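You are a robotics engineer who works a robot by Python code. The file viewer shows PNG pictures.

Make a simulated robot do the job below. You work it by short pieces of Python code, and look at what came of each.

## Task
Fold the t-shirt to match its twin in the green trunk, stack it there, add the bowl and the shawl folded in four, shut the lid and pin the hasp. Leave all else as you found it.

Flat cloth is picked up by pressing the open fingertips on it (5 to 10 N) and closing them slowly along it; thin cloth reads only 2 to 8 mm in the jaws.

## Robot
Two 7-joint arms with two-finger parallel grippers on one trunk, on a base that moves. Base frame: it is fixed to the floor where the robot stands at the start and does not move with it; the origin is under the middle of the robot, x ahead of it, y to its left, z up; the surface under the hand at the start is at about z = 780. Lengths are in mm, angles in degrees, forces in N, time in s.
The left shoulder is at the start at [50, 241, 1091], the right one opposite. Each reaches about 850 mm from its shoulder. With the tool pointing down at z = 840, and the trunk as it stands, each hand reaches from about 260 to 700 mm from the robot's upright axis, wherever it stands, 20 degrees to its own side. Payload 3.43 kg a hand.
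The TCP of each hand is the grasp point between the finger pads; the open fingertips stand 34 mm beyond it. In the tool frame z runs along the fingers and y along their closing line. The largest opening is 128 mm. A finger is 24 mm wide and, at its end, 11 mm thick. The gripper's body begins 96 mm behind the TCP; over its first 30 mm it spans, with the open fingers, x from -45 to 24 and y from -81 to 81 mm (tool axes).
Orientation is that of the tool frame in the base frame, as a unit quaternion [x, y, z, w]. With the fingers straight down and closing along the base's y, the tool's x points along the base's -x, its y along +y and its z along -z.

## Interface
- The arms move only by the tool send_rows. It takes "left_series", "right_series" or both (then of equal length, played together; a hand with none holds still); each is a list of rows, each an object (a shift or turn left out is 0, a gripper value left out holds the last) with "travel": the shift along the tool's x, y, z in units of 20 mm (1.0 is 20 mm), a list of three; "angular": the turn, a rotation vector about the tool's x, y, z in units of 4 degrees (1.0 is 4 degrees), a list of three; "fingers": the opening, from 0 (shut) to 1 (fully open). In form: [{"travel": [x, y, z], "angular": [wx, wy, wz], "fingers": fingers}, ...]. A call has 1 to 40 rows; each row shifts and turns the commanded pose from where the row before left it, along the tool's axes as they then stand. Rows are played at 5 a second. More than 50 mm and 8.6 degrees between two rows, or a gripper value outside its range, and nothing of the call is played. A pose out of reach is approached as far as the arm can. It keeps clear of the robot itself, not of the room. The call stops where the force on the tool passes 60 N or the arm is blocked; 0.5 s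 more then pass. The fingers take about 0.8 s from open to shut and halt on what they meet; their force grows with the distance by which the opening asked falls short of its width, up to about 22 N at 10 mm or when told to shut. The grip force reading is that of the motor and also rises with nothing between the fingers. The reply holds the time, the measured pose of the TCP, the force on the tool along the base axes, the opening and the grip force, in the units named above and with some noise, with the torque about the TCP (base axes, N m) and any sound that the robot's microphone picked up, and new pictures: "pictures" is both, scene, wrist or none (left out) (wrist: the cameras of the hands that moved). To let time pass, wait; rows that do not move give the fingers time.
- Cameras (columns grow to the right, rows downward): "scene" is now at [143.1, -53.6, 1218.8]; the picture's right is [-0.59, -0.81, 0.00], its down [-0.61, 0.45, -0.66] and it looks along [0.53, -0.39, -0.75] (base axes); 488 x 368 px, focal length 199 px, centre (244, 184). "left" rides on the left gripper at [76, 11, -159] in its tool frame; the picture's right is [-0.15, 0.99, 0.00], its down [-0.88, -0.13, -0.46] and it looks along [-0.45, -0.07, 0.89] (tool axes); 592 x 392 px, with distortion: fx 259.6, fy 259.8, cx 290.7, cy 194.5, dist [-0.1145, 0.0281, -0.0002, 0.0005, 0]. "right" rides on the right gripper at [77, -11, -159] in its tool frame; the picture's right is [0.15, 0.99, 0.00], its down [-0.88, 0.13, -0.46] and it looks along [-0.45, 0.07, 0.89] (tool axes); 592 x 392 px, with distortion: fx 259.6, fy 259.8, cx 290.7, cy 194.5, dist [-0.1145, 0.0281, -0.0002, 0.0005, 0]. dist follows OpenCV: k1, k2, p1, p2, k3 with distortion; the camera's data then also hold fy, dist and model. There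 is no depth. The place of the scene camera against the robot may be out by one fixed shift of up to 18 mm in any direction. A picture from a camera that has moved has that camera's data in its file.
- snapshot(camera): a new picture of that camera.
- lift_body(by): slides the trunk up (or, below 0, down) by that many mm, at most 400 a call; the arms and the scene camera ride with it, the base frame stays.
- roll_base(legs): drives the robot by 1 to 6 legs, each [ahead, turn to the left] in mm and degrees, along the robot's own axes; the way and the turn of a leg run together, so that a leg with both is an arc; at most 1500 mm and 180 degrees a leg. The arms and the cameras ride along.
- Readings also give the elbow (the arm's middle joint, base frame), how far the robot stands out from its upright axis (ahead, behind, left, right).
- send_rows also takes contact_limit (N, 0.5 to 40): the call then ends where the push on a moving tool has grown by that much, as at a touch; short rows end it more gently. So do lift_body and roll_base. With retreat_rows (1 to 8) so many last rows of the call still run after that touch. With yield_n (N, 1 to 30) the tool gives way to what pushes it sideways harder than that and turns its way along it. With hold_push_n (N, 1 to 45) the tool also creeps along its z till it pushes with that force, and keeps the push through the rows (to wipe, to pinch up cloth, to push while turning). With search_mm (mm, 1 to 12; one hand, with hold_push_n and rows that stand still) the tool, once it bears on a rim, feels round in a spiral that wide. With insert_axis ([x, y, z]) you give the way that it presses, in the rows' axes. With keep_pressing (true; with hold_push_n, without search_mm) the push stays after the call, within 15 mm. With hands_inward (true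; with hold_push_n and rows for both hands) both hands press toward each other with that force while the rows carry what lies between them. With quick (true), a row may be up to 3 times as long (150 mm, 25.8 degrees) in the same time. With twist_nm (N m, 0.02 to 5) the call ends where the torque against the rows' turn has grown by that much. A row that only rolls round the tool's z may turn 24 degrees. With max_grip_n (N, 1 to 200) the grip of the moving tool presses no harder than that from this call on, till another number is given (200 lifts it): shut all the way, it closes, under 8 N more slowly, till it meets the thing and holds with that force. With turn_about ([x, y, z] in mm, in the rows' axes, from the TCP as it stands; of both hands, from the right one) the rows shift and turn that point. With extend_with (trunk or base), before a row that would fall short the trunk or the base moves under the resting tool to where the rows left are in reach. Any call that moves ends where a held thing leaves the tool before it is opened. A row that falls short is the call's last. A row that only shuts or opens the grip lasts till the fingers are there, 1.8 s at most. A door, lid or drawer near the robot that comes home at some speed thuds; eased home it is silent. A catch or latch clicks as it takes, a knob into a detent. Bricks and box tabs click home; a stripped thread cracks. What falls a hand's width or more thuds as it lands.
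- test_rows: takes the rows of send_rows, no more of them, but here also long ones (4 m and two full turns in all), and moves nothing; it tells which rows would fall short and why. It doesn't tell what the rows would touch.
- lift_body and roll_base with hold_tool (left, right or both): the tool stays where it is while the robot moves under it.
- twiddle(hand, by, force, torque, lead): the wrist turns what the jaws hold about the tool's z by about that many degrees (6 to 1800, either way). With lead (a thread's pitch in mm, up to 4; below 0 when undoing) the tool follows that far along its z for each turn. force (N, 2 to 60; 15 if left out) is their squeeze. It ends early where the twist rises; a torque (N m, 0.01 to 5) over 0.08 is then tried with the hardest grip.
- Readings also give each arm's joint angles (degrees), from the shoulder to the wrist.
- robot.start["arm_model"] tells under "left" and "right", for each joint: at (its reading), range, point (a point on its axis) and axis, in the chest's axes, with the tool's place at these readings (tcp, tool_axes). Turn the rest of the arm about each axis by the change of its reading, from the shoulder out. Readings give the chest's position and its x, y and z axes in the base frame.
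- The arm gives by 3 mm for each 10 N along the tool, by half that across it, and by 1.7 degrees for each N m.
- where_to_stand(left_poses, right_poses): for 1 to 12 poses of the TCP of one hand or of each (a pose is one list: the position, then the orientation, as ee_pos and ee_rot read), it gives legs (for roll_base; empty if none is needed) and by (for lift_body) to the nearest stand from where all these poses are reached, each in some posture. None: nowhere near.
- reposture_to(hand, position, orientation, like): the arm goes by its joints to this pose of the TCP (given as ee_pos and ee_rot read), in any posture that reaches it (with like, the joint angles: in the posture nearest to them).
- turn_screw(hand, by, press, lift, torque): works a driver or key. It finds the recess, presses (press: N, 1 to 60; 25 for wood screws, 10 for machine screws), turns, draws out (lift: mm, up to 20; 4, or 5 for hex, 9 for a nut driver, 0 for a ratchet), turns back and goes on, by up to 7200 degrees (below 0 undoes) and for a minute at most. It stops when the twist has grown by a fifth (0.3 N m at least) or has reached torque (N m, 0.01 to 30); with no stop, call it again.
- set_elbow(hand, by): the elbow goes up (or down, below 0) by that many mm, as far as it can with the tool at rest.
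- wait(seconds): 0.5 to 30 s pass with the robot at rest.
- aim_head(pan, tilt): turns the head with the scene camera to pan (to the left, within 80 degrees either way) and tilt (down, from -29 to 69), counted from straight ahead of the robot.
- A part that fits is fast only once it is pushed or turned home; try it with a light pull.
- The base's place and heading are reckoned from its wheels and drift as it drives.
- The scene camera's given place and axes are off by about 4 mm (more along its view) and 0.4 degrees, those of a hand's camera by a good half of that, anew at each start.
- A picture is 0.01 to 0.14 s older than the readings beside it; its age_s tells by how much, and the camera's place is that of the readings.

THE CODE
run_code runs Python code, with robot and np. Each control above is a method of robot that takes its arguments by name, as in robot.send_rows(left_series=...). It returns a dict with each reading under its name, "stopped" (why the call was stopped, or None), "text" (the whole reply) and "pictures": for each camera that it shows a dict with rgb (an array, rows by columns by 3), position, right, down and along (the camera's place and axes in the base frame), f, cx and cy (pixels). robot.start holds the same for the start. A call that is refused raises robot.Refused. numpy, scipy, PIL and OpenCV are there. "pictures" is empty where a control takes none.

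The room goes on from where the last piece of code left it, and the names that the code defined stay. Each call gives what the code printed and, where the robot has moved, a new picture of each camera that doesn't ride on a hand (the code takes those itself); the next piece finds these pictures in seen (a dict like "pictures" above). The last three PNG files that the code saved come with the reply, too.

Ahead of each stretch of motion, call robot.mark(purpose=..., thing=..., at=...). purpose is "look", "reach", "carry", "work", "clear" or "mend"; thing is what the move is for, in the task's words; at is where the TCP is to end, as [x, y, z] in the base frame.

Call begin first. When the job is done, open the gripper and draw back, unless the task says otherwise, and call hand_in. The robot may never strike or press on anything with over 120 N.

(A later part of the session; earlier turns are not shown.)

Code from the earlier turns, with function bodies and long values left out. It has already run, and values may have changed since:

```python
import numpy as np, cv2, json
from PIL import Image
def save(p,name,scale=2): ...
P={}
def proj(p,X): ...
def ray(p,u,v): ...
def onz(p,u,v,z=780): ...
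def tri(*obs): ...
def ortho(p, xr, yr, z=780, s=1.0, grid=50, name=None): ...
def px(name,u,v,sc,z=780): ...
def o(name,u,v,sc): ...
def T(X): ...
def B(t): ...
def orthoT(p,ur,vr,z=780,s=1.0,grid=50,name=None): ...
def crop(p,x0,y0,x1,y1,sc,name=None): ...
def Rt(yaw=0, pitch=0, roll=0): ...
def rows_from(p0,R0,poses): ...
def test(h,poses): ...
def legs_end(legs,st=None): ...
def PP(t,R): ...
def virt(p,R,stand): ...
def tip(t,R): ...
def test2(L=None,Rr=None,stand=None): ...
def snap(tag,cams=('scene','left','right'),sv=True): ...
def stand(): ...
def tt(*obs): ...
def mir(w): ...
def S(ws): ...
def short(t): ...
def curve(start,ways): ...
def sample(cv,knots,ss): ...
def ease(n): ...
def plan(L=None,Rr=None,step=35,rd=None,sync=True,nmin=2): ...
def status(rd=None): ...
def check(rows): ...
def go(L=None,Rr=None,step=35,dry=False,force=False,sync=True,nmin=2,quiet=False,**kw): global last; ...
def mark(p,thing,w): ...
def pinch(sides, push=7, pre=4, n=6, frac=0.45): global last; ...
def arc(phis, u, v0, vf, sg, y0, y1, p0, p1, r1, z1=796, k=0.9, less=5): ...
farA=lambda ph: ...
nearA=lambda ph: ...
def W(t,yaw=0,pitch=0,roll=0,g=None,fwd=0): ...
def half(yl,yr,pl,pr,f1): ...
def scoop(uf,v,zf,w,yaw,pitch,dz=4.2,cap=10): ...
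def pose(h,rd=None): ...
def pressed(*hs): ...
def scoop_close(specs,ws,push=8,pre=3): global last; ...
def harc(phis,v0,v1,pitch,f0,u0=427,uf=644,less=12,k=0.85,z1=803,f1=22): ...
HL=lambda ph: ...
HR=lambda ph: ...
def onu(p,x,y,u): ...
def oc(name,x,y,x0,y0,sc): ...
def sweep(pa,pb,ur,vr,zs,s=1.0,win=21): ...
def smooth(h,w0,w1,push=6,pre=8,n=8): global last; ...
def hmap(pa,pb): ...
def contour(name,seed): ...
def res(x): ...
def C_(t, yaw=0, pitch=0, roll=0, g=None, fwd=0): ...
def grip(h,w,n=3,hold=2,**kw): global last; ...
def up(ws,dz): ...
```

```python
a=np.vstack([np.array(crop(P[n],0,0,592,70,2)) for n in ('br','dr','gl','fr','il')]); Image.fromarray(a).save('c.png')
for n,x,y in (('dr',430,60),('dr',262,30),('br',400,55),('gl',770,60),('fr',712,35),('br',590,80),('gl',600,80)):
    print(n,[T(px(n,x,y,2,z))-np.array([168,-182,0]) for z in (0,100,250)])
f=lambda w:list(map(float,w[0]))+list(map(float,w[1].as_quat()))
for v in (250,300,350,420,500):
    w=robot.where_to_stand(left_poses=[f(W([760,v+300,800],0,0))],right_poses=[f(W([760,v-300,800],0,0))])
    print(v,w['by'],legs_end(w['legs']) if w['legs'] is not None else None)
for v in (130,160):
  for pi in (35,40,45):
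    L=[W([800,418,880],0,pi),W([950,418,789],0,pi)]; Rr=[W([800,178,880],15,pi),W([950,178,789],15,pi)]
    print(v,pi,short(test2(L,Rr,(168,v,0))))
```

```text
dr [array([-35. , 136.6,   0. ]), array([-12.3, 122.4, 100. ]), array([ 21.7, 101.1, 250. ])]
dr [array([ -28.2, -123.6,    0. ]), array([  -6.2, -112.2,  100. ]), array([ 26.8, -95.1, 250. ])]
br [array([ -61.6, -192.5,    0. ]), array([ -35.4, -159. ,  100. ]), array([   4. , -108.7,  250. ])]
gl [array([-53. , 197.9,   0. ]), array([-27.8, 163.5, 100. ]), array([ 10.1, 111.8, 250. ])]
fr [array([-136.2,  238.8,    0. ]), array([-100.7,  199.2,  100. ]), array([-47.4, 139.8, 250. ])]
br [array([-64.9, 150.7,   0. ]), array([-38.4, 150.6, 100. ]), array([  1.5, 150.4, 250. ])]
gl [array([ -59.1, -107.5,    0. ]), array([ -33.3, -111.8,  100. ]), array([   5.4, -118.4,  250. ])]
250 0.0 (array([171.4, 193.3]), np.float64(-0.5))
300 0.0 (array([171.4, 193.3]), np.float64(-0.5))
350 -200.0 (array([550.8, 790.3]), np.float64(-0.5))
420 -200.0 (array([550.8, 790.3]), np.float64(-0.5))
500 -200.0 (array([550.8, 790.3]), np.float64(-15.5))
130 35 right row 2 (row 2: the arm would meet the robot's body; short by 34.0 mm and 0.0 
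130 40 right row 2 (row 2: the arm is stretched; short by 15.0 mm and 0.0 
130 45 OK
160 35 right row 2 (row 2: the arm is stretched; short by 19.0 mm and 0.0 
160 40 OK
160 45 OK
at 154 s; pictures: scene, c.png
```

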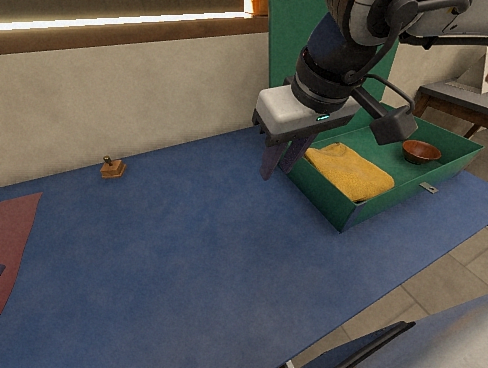

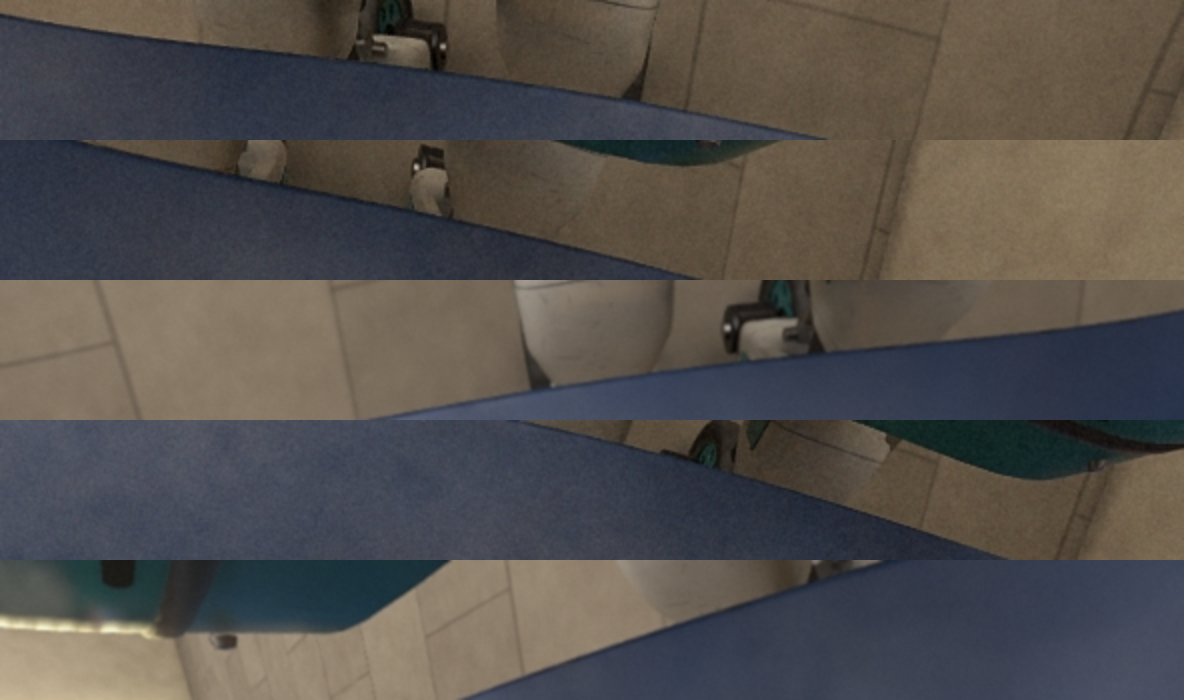

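```python
s0,h0=stand()
legs=[[-100*np.pi/2,-90-h0],[-255,0],[0,90],[99,0]]
print(legs_end(legs))
mark('reach','shawl',W([560,400,960]))
last=robot.aim_head(pan=10,tilt=48)
last=robot.roll_base(legs=legs); status(); print(stand())
snap('H',sv=False); save(P['Hs'],'Hs.png',3)
a=orthoT(P['Hs'],(280,1060),(-100,560),z=787,s=1.2); b=orthoT(P['Hl'],(280,1060),(-100,560),z=781.5,s=1.2); c=orthoT(P['Hr'],(280,1060),(-100,560),z=781.5,s=1.2)
Image.fromarray(a).save('o.png'); Image.fromarray(np.hstack([b,c])).save('o2.png')
```

```text
(array([167.4, 173.8]), np.float64(0.0))
t 166.3 stopped: None | trunk 1090.1 {}
  left tip [557.5 402.3 960. ] zax [ 22.9 -12.8 -96.5] F [ 0.5 -0.4  0.6] w 40.3 gf 0.1 q [104.6, 65.1, -78.1, 127.0, 101.7, -93.5, 34.3]
  right tip [560.3 -37.8 967.5] zax [ 34.1   0.6 -94. ] F [0.7 1.1 1.3] w 34.4 gf 0.0 q [130.6, 58.1, -104.4, 132.1, -79.7, 84.9, -108.3]
(array([165. , 179.8]), np.float64(0.0))
at 166 s; pictures: scene, Hs.png, o.png, o2.png
```

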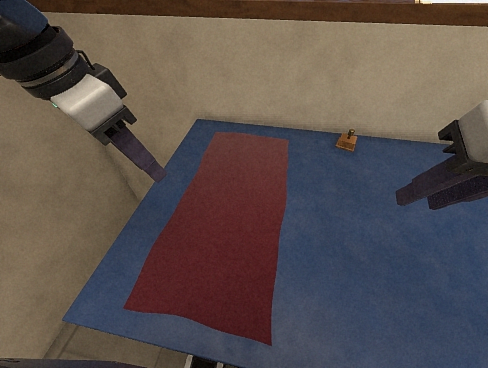

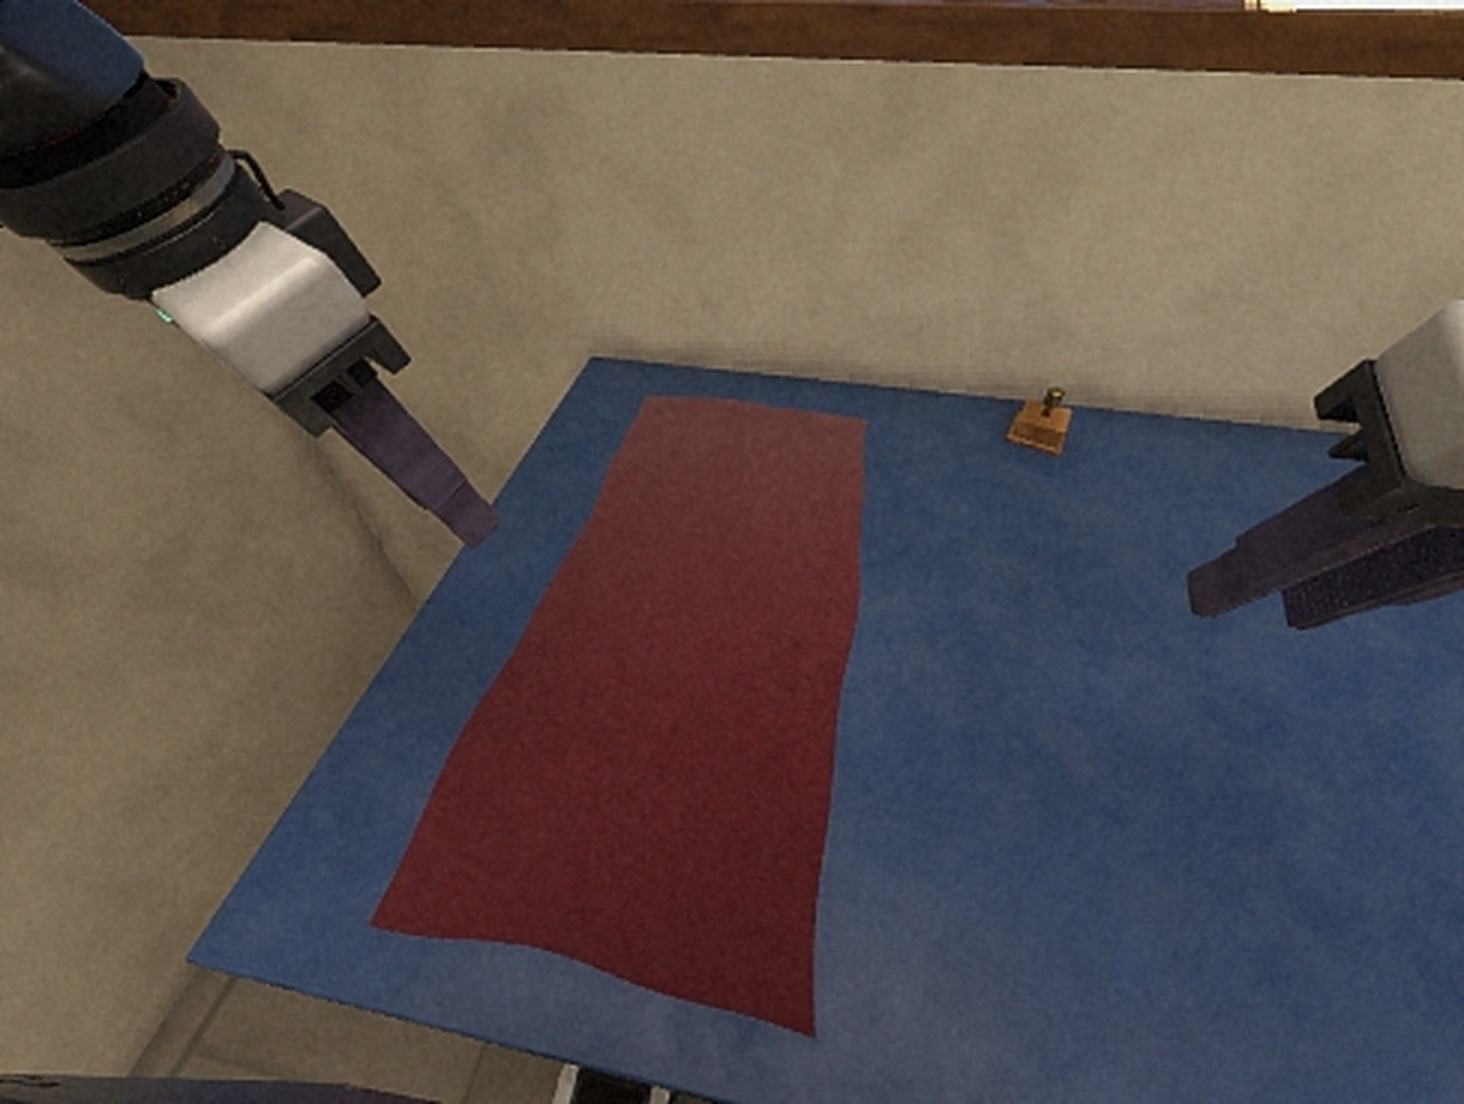

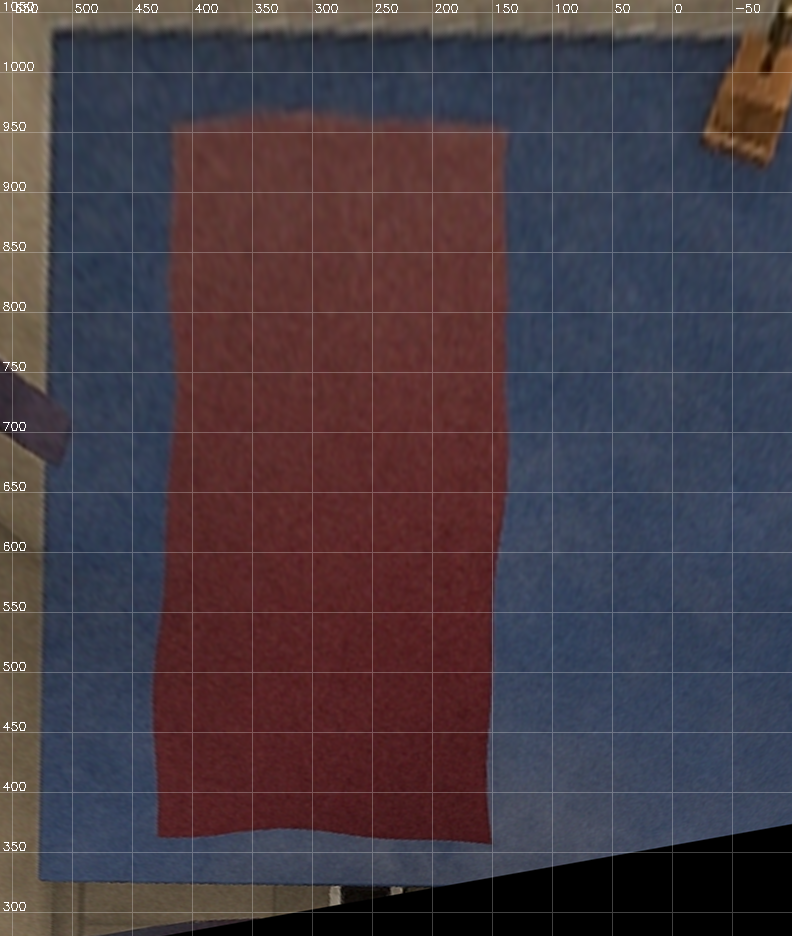

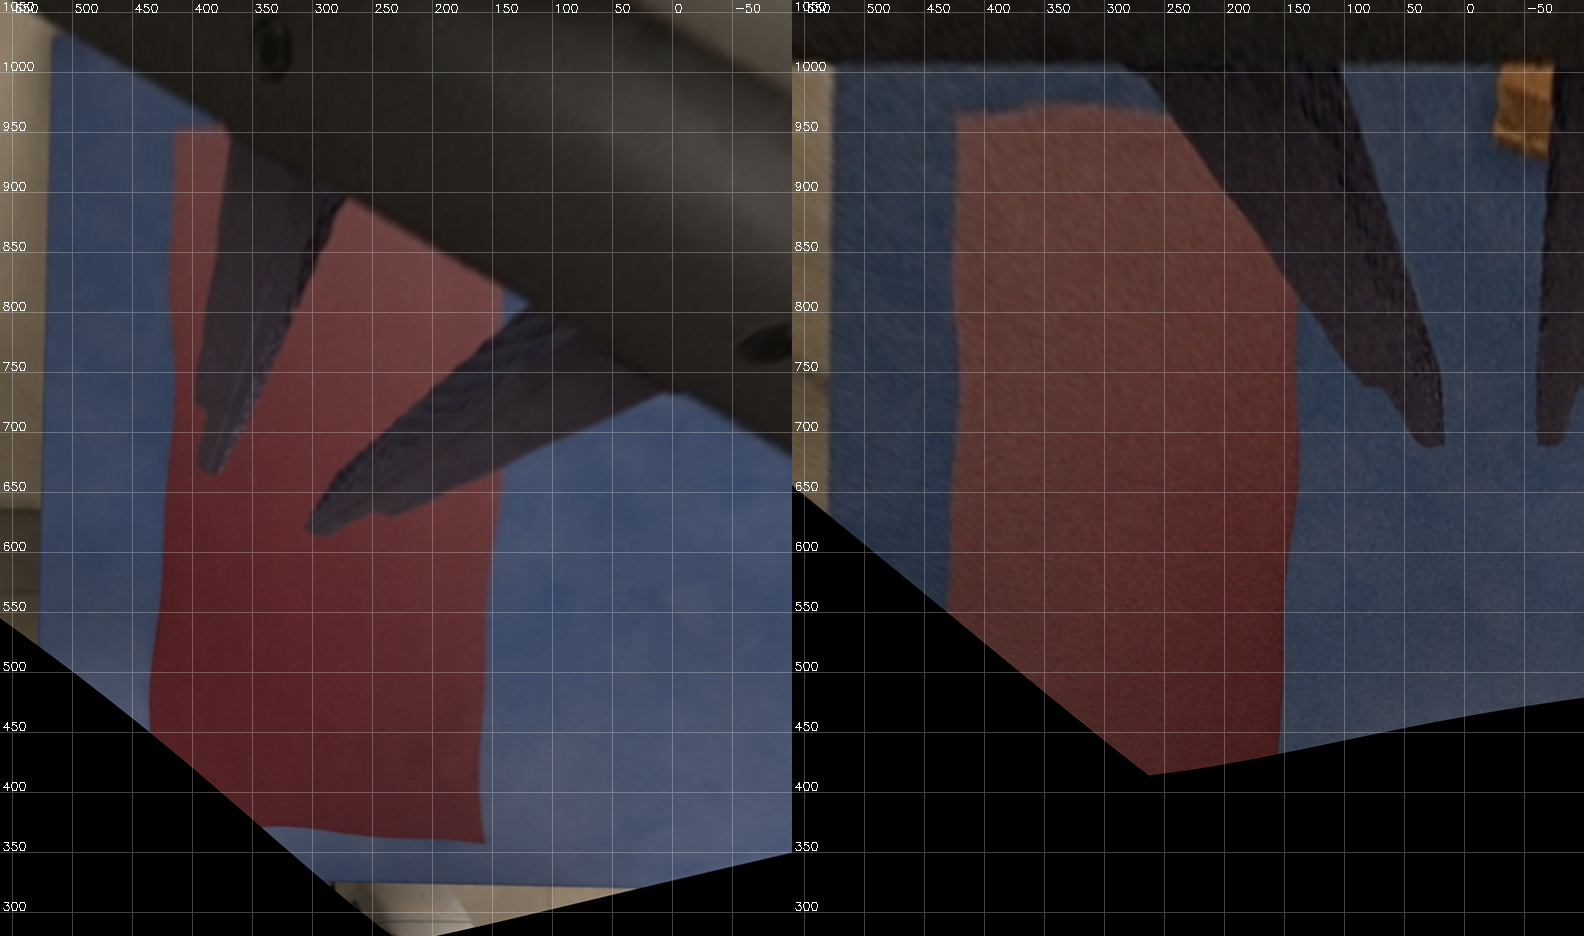

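```python
def two(u,z,fwd,g=None,dv=0): return W([u+2,402+dv,z],-90,0,0,g,fwd),W([u-2,158-dv,z],-90,0,0,g,fwd)
seq=[two(658,815,0),two(658,783,0),two(660,950,5),two(700,1110,15),two(790,1085,25),two(740,1040,25),two(600,900,15),two(460,795,4)]
print(test2([s_[0] for s_ in seq],[s_[1] for s_ in seq]))
L=[W([630,404,890],-70,4,0,38),two(658,815,0,36)[0]]; Rr=[W([630,110,900],-60,5,0,36),two(658,815,0,36)[1]]
mark('reach','shawl, middle of its long sides',L[-1])
if go(L,Rr,step=40): snap('I',('left','right'))
```

```text
every row is in reach
t 169.8 stopped: None | trunk 1089.6 {}
  left tip [660.  402.2 815.7] zax [  -0.1   -0.2 -100. ] F [ 0.4 -0.4  1.8] w 37.4 gf 0.1 q [88.8, 44.5, -89.1, 94.5, 89.3, -90.2, -39.7]
  right tip [656.5 157.9 815. ] zax [  -0.4   -0.2 -100. ] F [1.9 1.7 1.9] w 34.4 gf 0.0 q [106.6, 8.5, -114.7, 79.8, -68.8, 72.3, -25.7]
  > left joints allow a turn about the tool's z of: [130.0, -210.0]
  > right joints allow a turn about the tool's z of: [210.0, -150.0]
at 170 s; pictures: scene, Il.png, Ir.png
```

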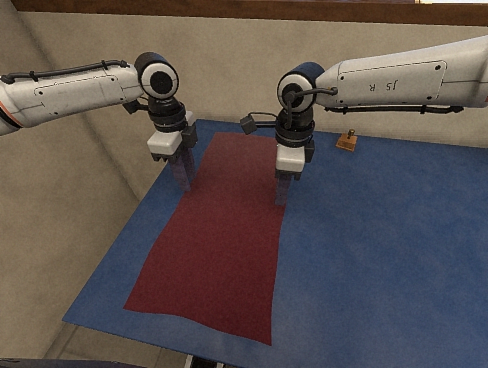

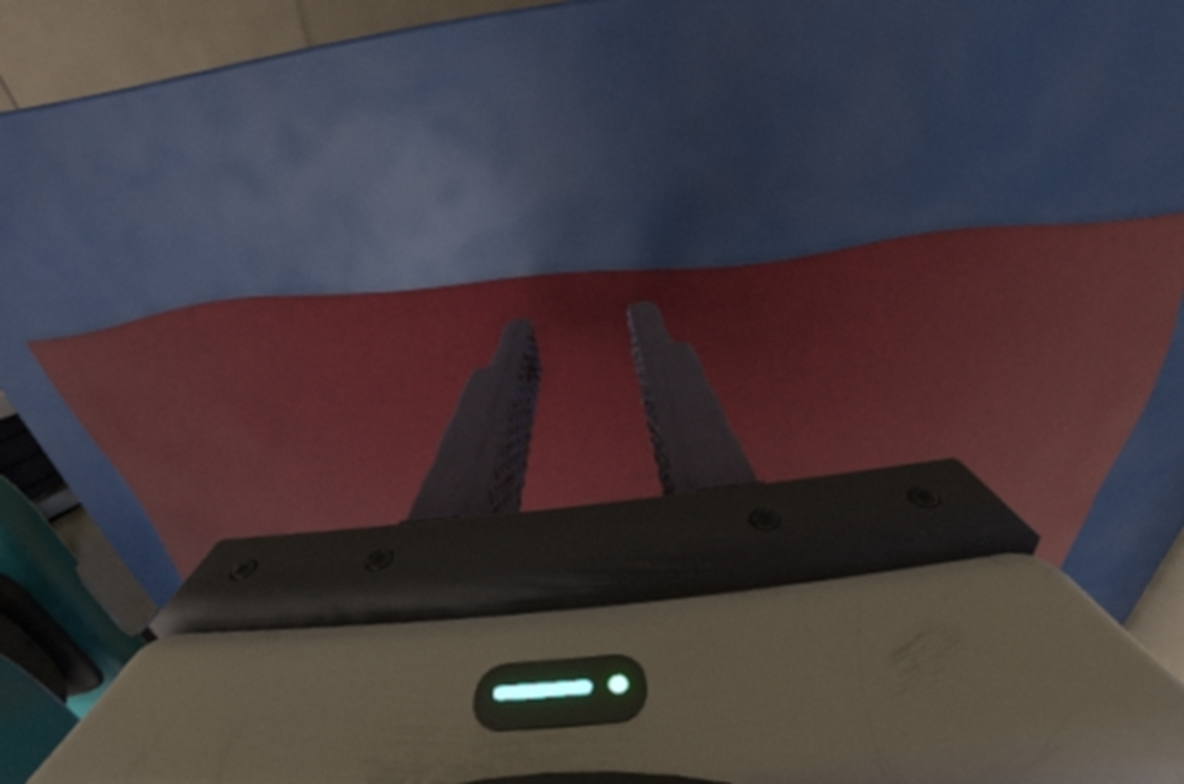

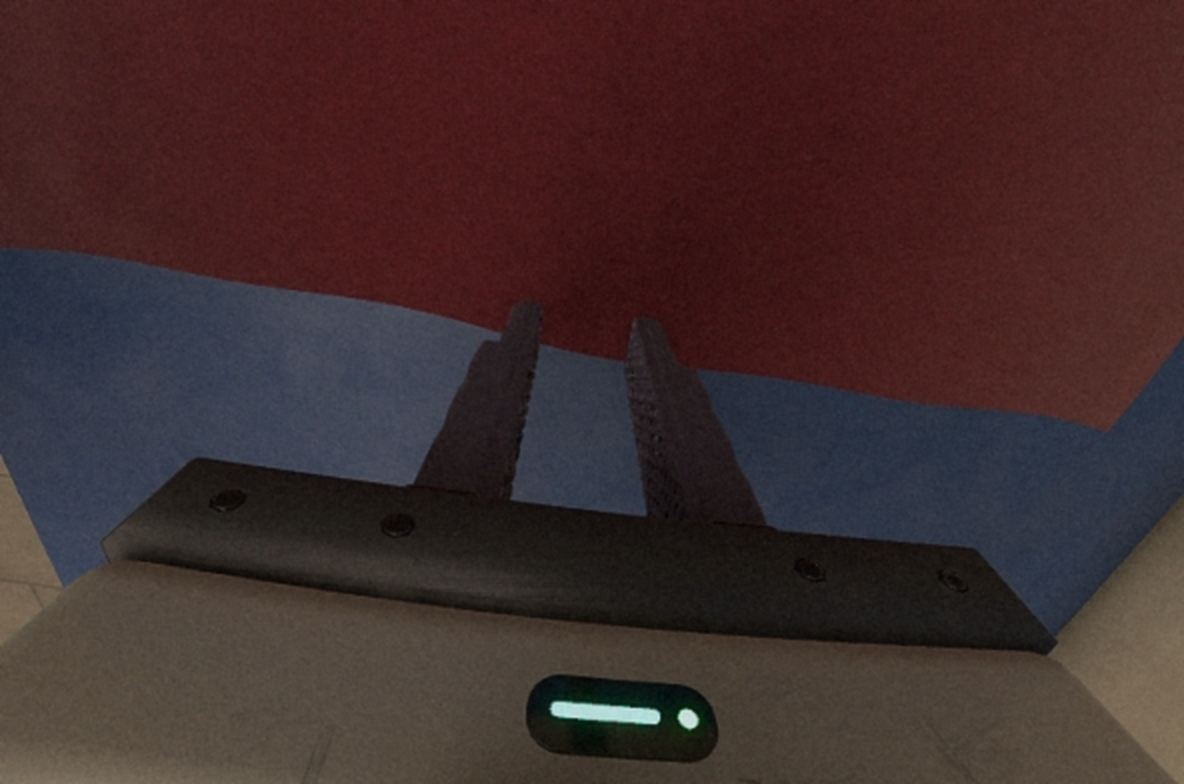

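```python
print('NL',T(px('Il',27,342,2,781.5)),'far edge',T(px('Il',1183,295,2,781.5)),'edge L',T(px('Il',580,272,2,781.5)))
print('FR',T(px('Ir',1109,430,2,781.5)),'edge R',T(px('Ir',585,352,2,781.5)))
L=[W([660.5,403,784],-90,0,0,36)]; Rr=[W([657,158,784],-90,0,0,36)]
if go(L,Rr,step=13,quiet=True):
    mark('work','pinch up the shawl',L[-1])
    pinch({'left':0,'right':0},push=7,pre=4,n=6,frac=0)
    snap('J',('left','right'),sv=False)
    a=np.hstack([np.array(crop(P['Jl'],200,75,390,245,4)),np.array(crop(P['Jr'],200,75,390,245,4))]); Image.fromarray(np.clip(a*1.6,0,255).astype(np.uint8)).save('c.png')
```

```text
NL [369.9 433.7 781.5] far edge [958.9 374.5 781.5] edge L [662.1 422.6 781.5]
FR [960.2 138.3 781.5] edge R [659.7 139.6 781.5]
t 179.7 stopped: None | trunk 1089.6 {}
  left tip [660.6 402.1 781.6] zax [   0.2   -0.1 -100. ] F [-0.4 -0.1  6.6] w 0.0 gf 9.0 q [85.0, 44.2, -90.0, 93.9, 86.2, -86.7, -40.5]
  right tip [657.3 158.7 782.7] zax [   0.4    0.5 -100. ] F [0.9 3.8 7.1] w 1.9 gf 21.0 q [103.3, 8.0, -116.2, 79.5, -71.5, 69.0, -24.9]
  > left joints allow a turn about the tool's z of: [130.0, -210.0]
  > right joints allow a turn about the tool's z of: [210.0, -150.0]
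at 180 s; pictures: scene, c.png
```

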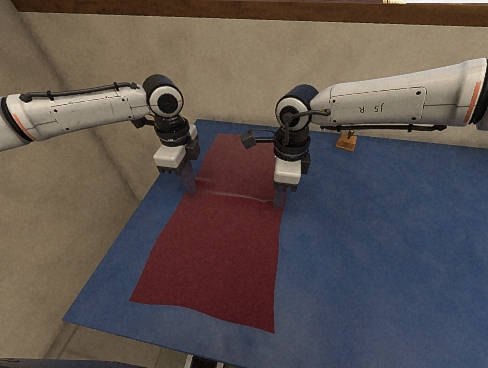

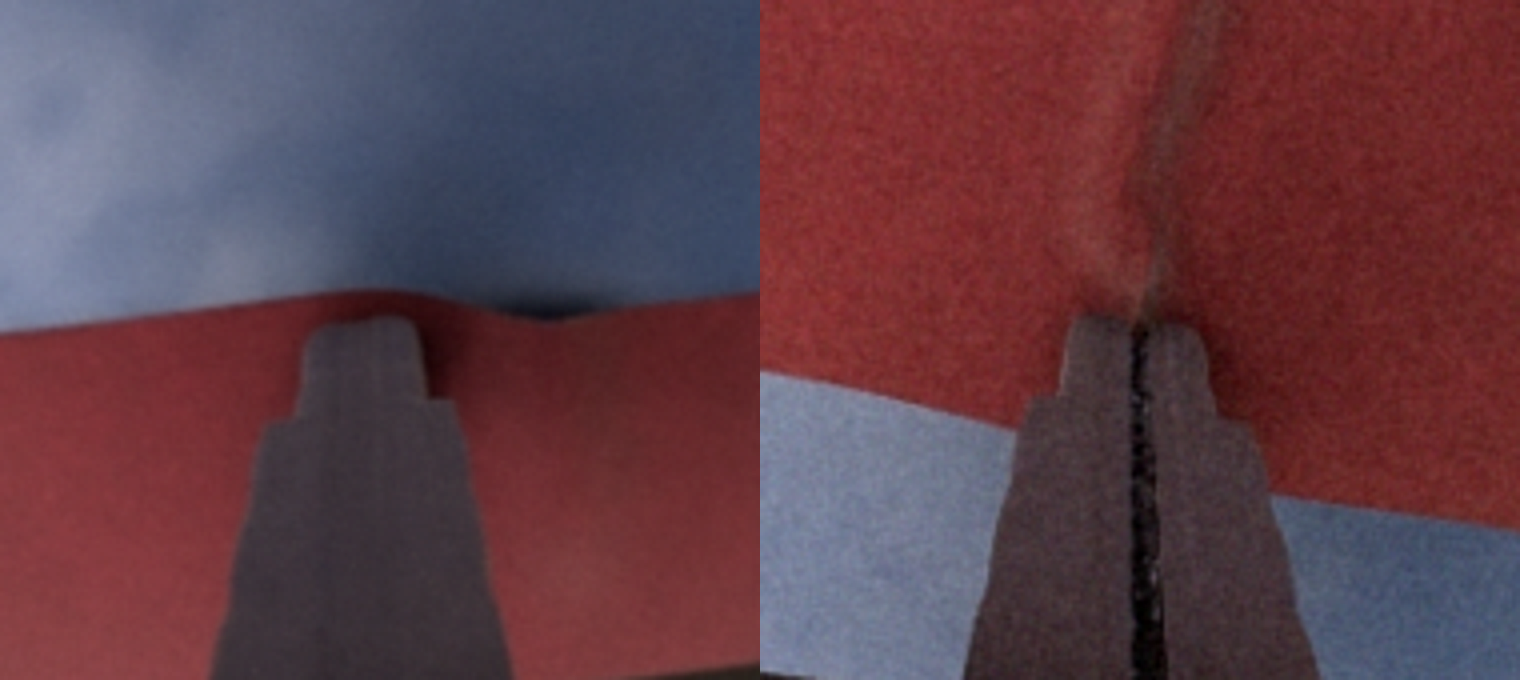

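```python
snap('J',('scene',),sv=False)
a=orthoT(P['Jl'],(340,1000),(280,480),z=781.5,s=1.5); b=orthoT(P['Js'],(340,1000),(100,480),z=787,s=1.5)
Image.fromarray(np.clip(np.hstack([a,b])*1.5,0,255).astype(np.uint8)).save('o.png')
Image.fromarray(np.clip(np.array(crop(P['Jl'],0,60,592,270,2))*1.5,0,255).astype(np.uint8)).save('c.png')
for x,y,z in ((470,303,781.5),(555,321,793),(640,305,781.5)): print(T(onz(P['Jl'],200+x/4,75+y/4,z)))
print(last['left_ft_torque'],last['right_ft_torque'])
```

```text
[683.5 416.2 781.5]
[697.9 414.3 793. ]
[716.3 411.  781.5]
[-0.07, 0.16, 0.05] [-0.59, 0.55, 0.02]
at 180 s; pictures: o.png, c.png
```

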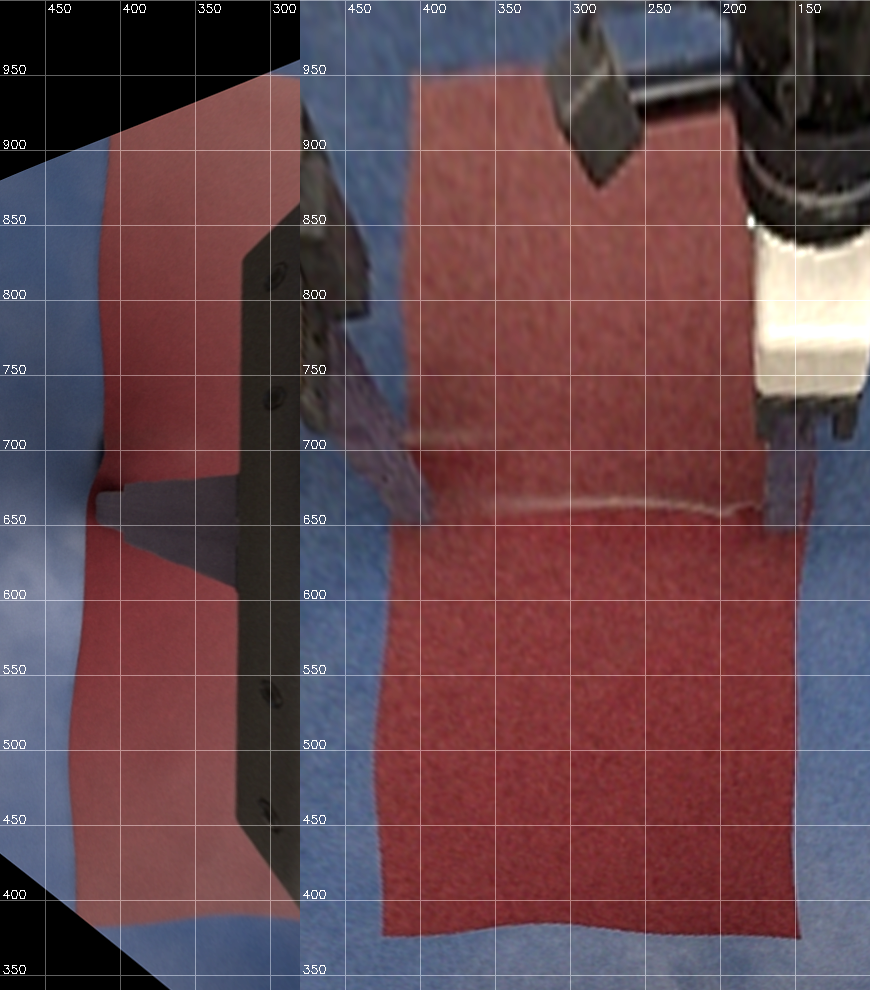

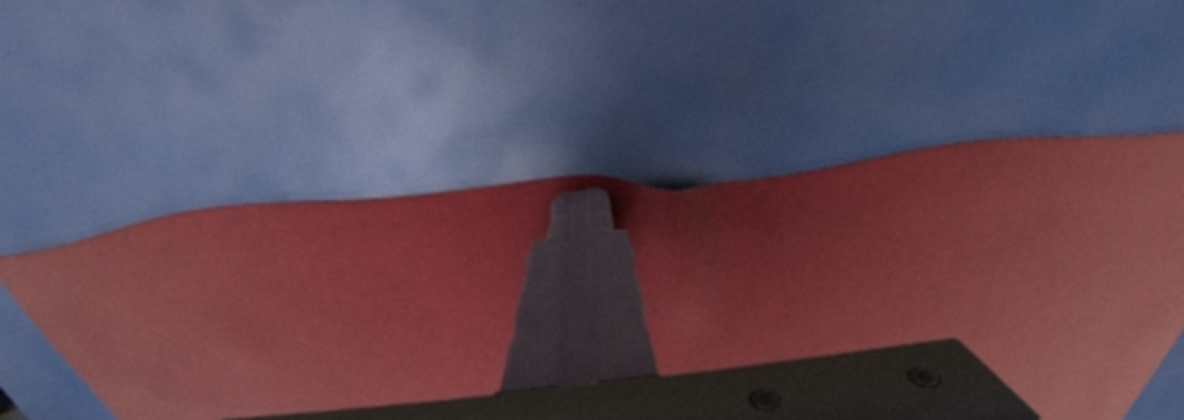

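```python
pressed('left')
mark('mend','shawl: left pinch missed',W([666,401,783],-90,0,0,50))
go([W([660.6,402,793],-90,0,0,0),W([666,401,808],-90,0,0,52)],None,step=8)
snap('K',('left','scene'),sv=False)
a=orthoT(P['Kl'],(340,1000),(280,480),z=781.5,s=1.5); b=orthoT(P['Ks'],(340,1000),(100,480),z=787,s=1.5)
Image.fromarray(np.clip(np.hstack([a,b])*1.5,0,255).astype(np.uint8)).save('o.png')
Image.fromarray(np.clip(np.array(crop(P['Kl'],150,60,450,270,4))*1.5,0,255).astype(np.uint8)).save('c.png')
```

```text
t 181.4 stopped: None | trunk 1089.6 {}
  left tip [665.7 401.5 806.2] zax [   0.2   -0.1 -100. ] F [ 0.6  0.5 -1.4] w 52.2 gf 0.0 q [87.1, 43.7, -88.4, 93.0, 87.9, -89.6, -40.6]
  right tip [657.4 158.6 782.7] zax [   0.3    0.3 -100. ] F [0.2 3.4 7.6] w 1.9 gf 21.8 q [103.3, 8.0, -116.2, 79.5, -71.5, 69.1, -24.9]
  > left joints allow a turn about the tool's z of: [130.0, -210.0]
at 181 s; pictures: scene, o.png, c.png
```

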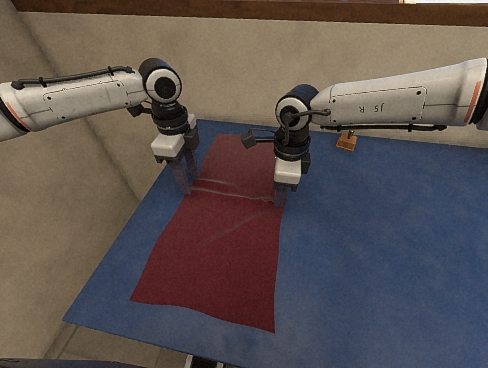

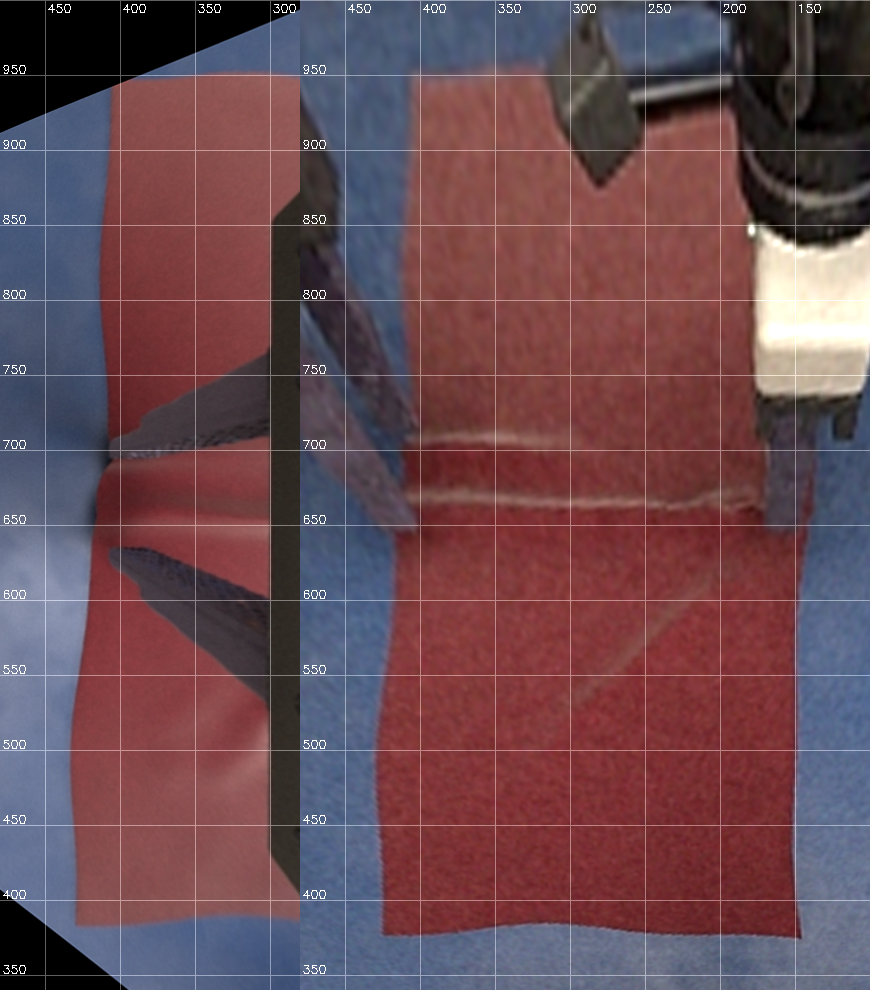

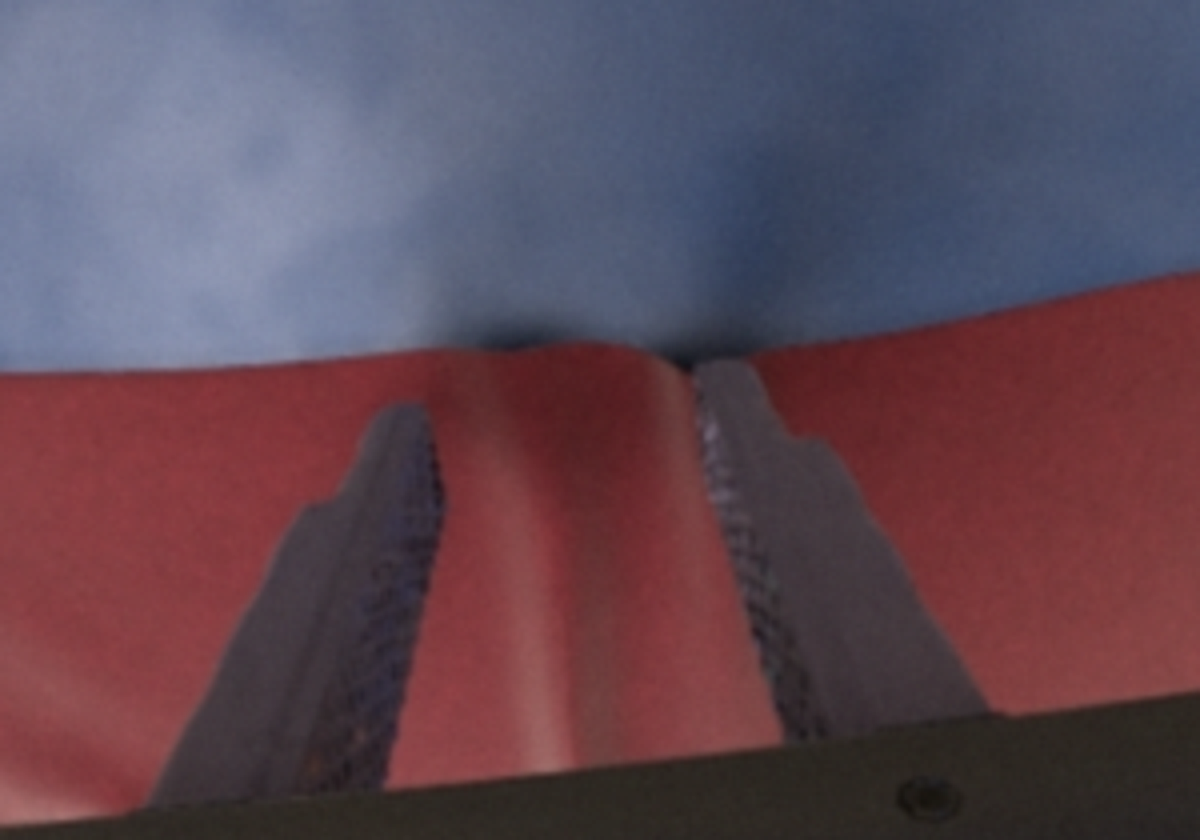

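```python
go([W([663,398,784],-90,0,0,42)],None,step=10,quiet=True)
pinch({'left':0},push=9,pre=3,n=7,frac=0)
snap('L',('left',),sv=False)
Image.fromarray(np.clip(np.array(crop(P['Ll'],150,60,450,270,4))*1.5,0,255).astype(np.uint8)).save('c.png')
```

```text
t 191.2 stopped: None | trunk 1089.7 {}
  left tip [662.5 397.7 781.6] zax [   0.1    0.7 -100. ] F [-2.4  0.5  8.7] w 8.5 gf 6.3 q [84.4, 43.0, -89.1, 93.1, 85.6, -87.6, -39.8]
  right tip [657.4 158.7 782.7] zax [   0.5    0.6 -100. ] F [1.3 3.8 6.7] w 1.9 gf 21.1 q [103.3, 8.0, -116.2, 79.5, -71.6, 69.0, -24.9]
  > left joints allow a turn about the tool's z of: [130.0, -210.0]
at 191 s; pictures: scene, c.png
```

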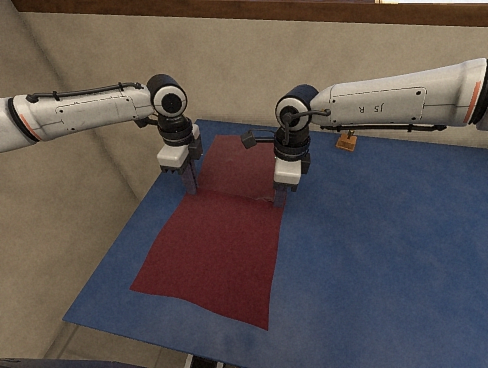

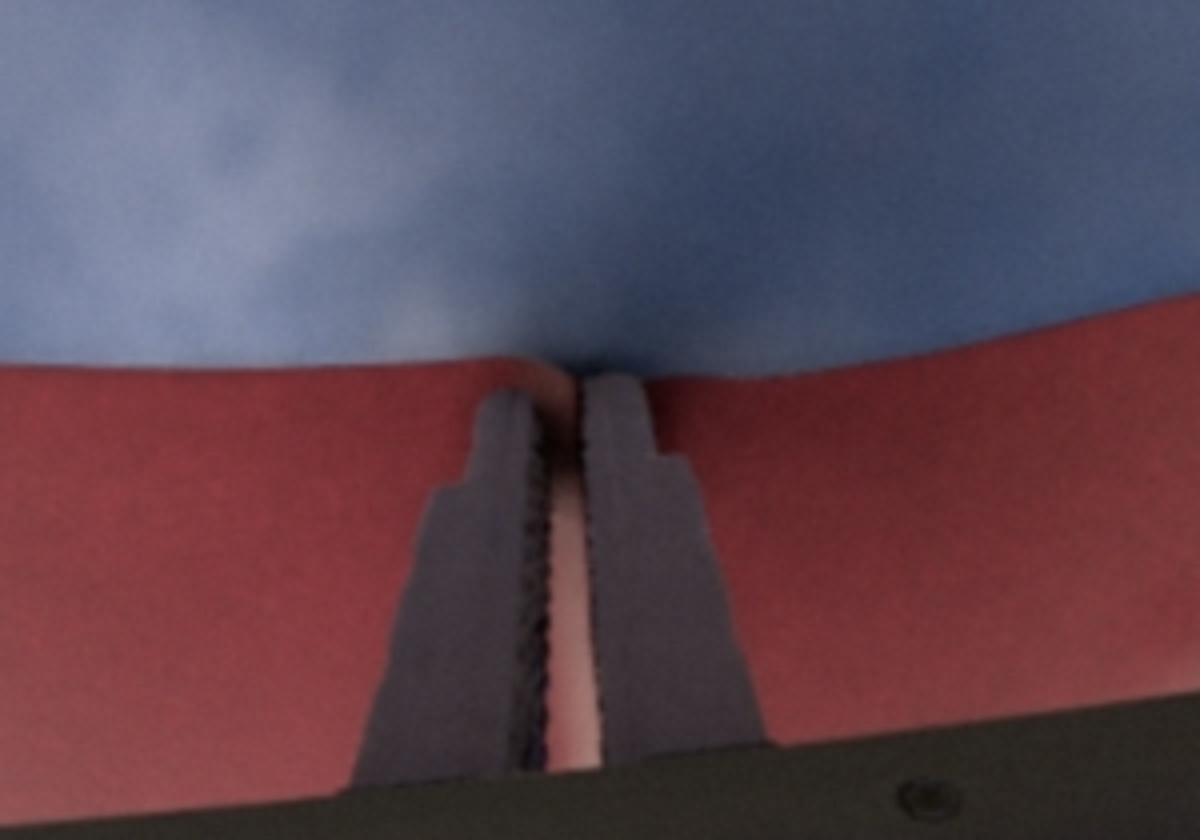

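```python
rows=[{'travel':[0,0,-0.1],'fingers':0}]+[{'travel':[0,0,0],'fingers':0}]*3
last=robot.send_rows(left_series=rows); status()
snap('L',('left','scene'),sv=False)
a=orthoT(P['Ll'],(340,1000),(280,480),z=781.5,s=1.5); b=orthoT(P['Ls'],(340,1000),(100,480),z=787,s=1.5)
Image.fromarray(np.clip(np.hstack([a,b])*1.5,0,255).astype(np.uint8)).save('o.png')
```

```text
t 192.1 stopped: None | trunk 1089.7 {}
  left tip [662.7 397.6 781.6] zax [   0.1    0.7 -100. ] F [-1.6  0.1  6.4] w 7.0 gf 3.0 q [84.4, 43.0, -89.1, 93.1, 85.6, -87.6, -39.9]
  right tip [657.4 158.6 782.7] zax [   0.4    0.5 -100. ] F [1.  3.7 6.9] w 1.9 gf 21.3 q [103.3, 8.0, -116.2, 79.5, -71.6, 69.0, -24.9]
  > left joints allow a turn about the tool's z of: [130.0, -210.0]
at 192 s; pictures: scene, o.png
```

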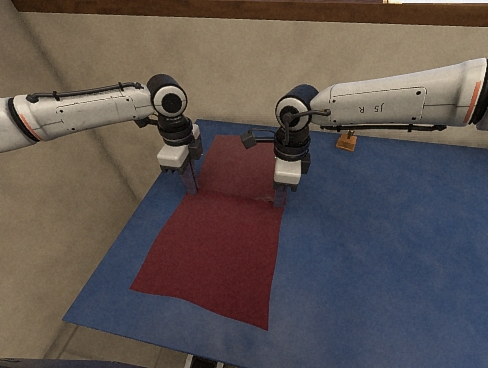

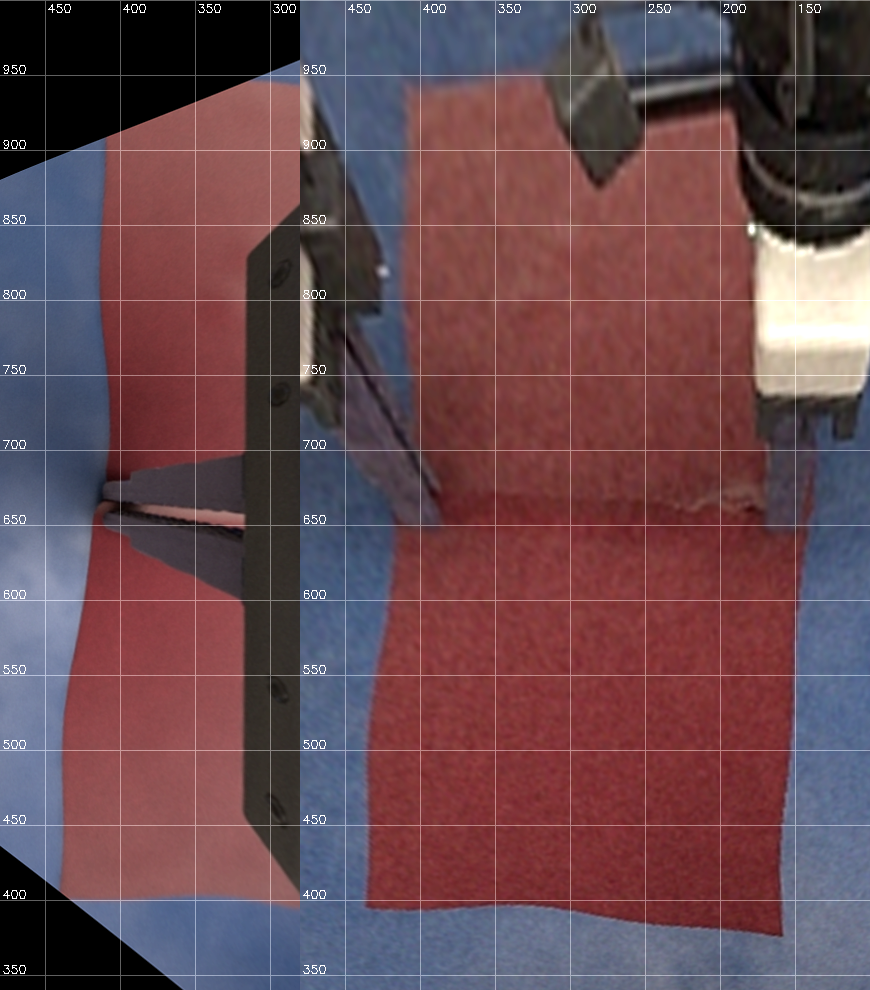

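```python
rows=[{'travel':[0,0,0],'fingers':13/128}]*2+[{'travel':[0,0,0],'fingers':0}]*4
last=robot.send_rows(left_series=rows); status()
```

```text
t 203.5 stopped: None | trunk 1089.6 {}
  left tip [663.  397.6 781.8] zax [   0.2    0.6 -100. ] F [ 1.7 -1.5  1.2] w 3.0 gf 2.7 q [84.4, 43.1, -89.0, 93.3, 85.5, -87.6, -39.8]
  right tip [657.4 158.6 782.7] zax [   0.3    0.3 -100. ] F [0.7 3.2 7.7] w 1.9 gf 21.2 q [103.3, 8.0, -116.2, 79.5, -71.5, 69.1, -24.9]
  > left joints allow a turn about the tool's z of: [130.0, -210.0]
at 204 s; pictures: scene
```

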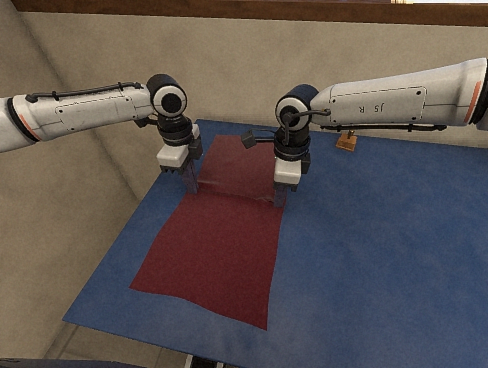

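```python
last=robot.wait(seconds=1.5); print(last['left_width'],last['left_grasp_force'])
print(last['text'])
snap('L',('left',),sv=False)
Image.fromarray(np.clip(np.array(crop(P['Ll'],220,100,370,240,7))*1.5,0,255).astype(np.uint8)).save('c.png')
```

```text
3.0 2.6
clock: 205.0
left_ee_pos: [719.0, 283.6, 815.8]
left_ee_rot: [0.763, 0.646, 0.003, -0.001]
left_force: [1.4, -1.8, 1.3]
left_mean force: [1.42, -1.81, 1.28]
left_ft_torque: [0.38, 0.33, -0.31]
left_width: 3.0
left_grasp_force: 2.6
left_joint angles: [84.4, 43.1, -89.0, 93.3, 85.5, -87.6, -39.8]
left_elbow: [550.0, 531.0, 1067.0]
right_ee_pos: [674.4, 48.8, 816.7]
right_ee_rot: [0.763, 0.646, 0.002, 0.0]
right_force: [1.2, 3.1, 7.7]
right_mean force: [1.21, 3.07, 7.71]
right_ft_torque: [-0.58, 0.6, 0.02]
right_width: 1.9
right_grasp_force: 21.6
right_joint angles: [103.3, 8.0, -116.2, 79.5, -71.5, 69.1, -24.9]
right_elbow: [499.0, -175.0, 1152.0]
trunk travel left (down, up): [-261.0, 140.0]
robot x, y, heading: [192.7, 150.3, -9.4]
stands out: [560.0, 280.0, 500.0, 340.0]
chest position: [193.1, 145.8, 1089.6]
chest axes: [[0.9866, -0.1634, 0.0008], [0.1634, 0.9866, 0.0], [-0.0008, 0.0001, 1.0]]
head pan, tilt: [10.1, 48.0]
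at 205 s; pictures: scene, c.png
```

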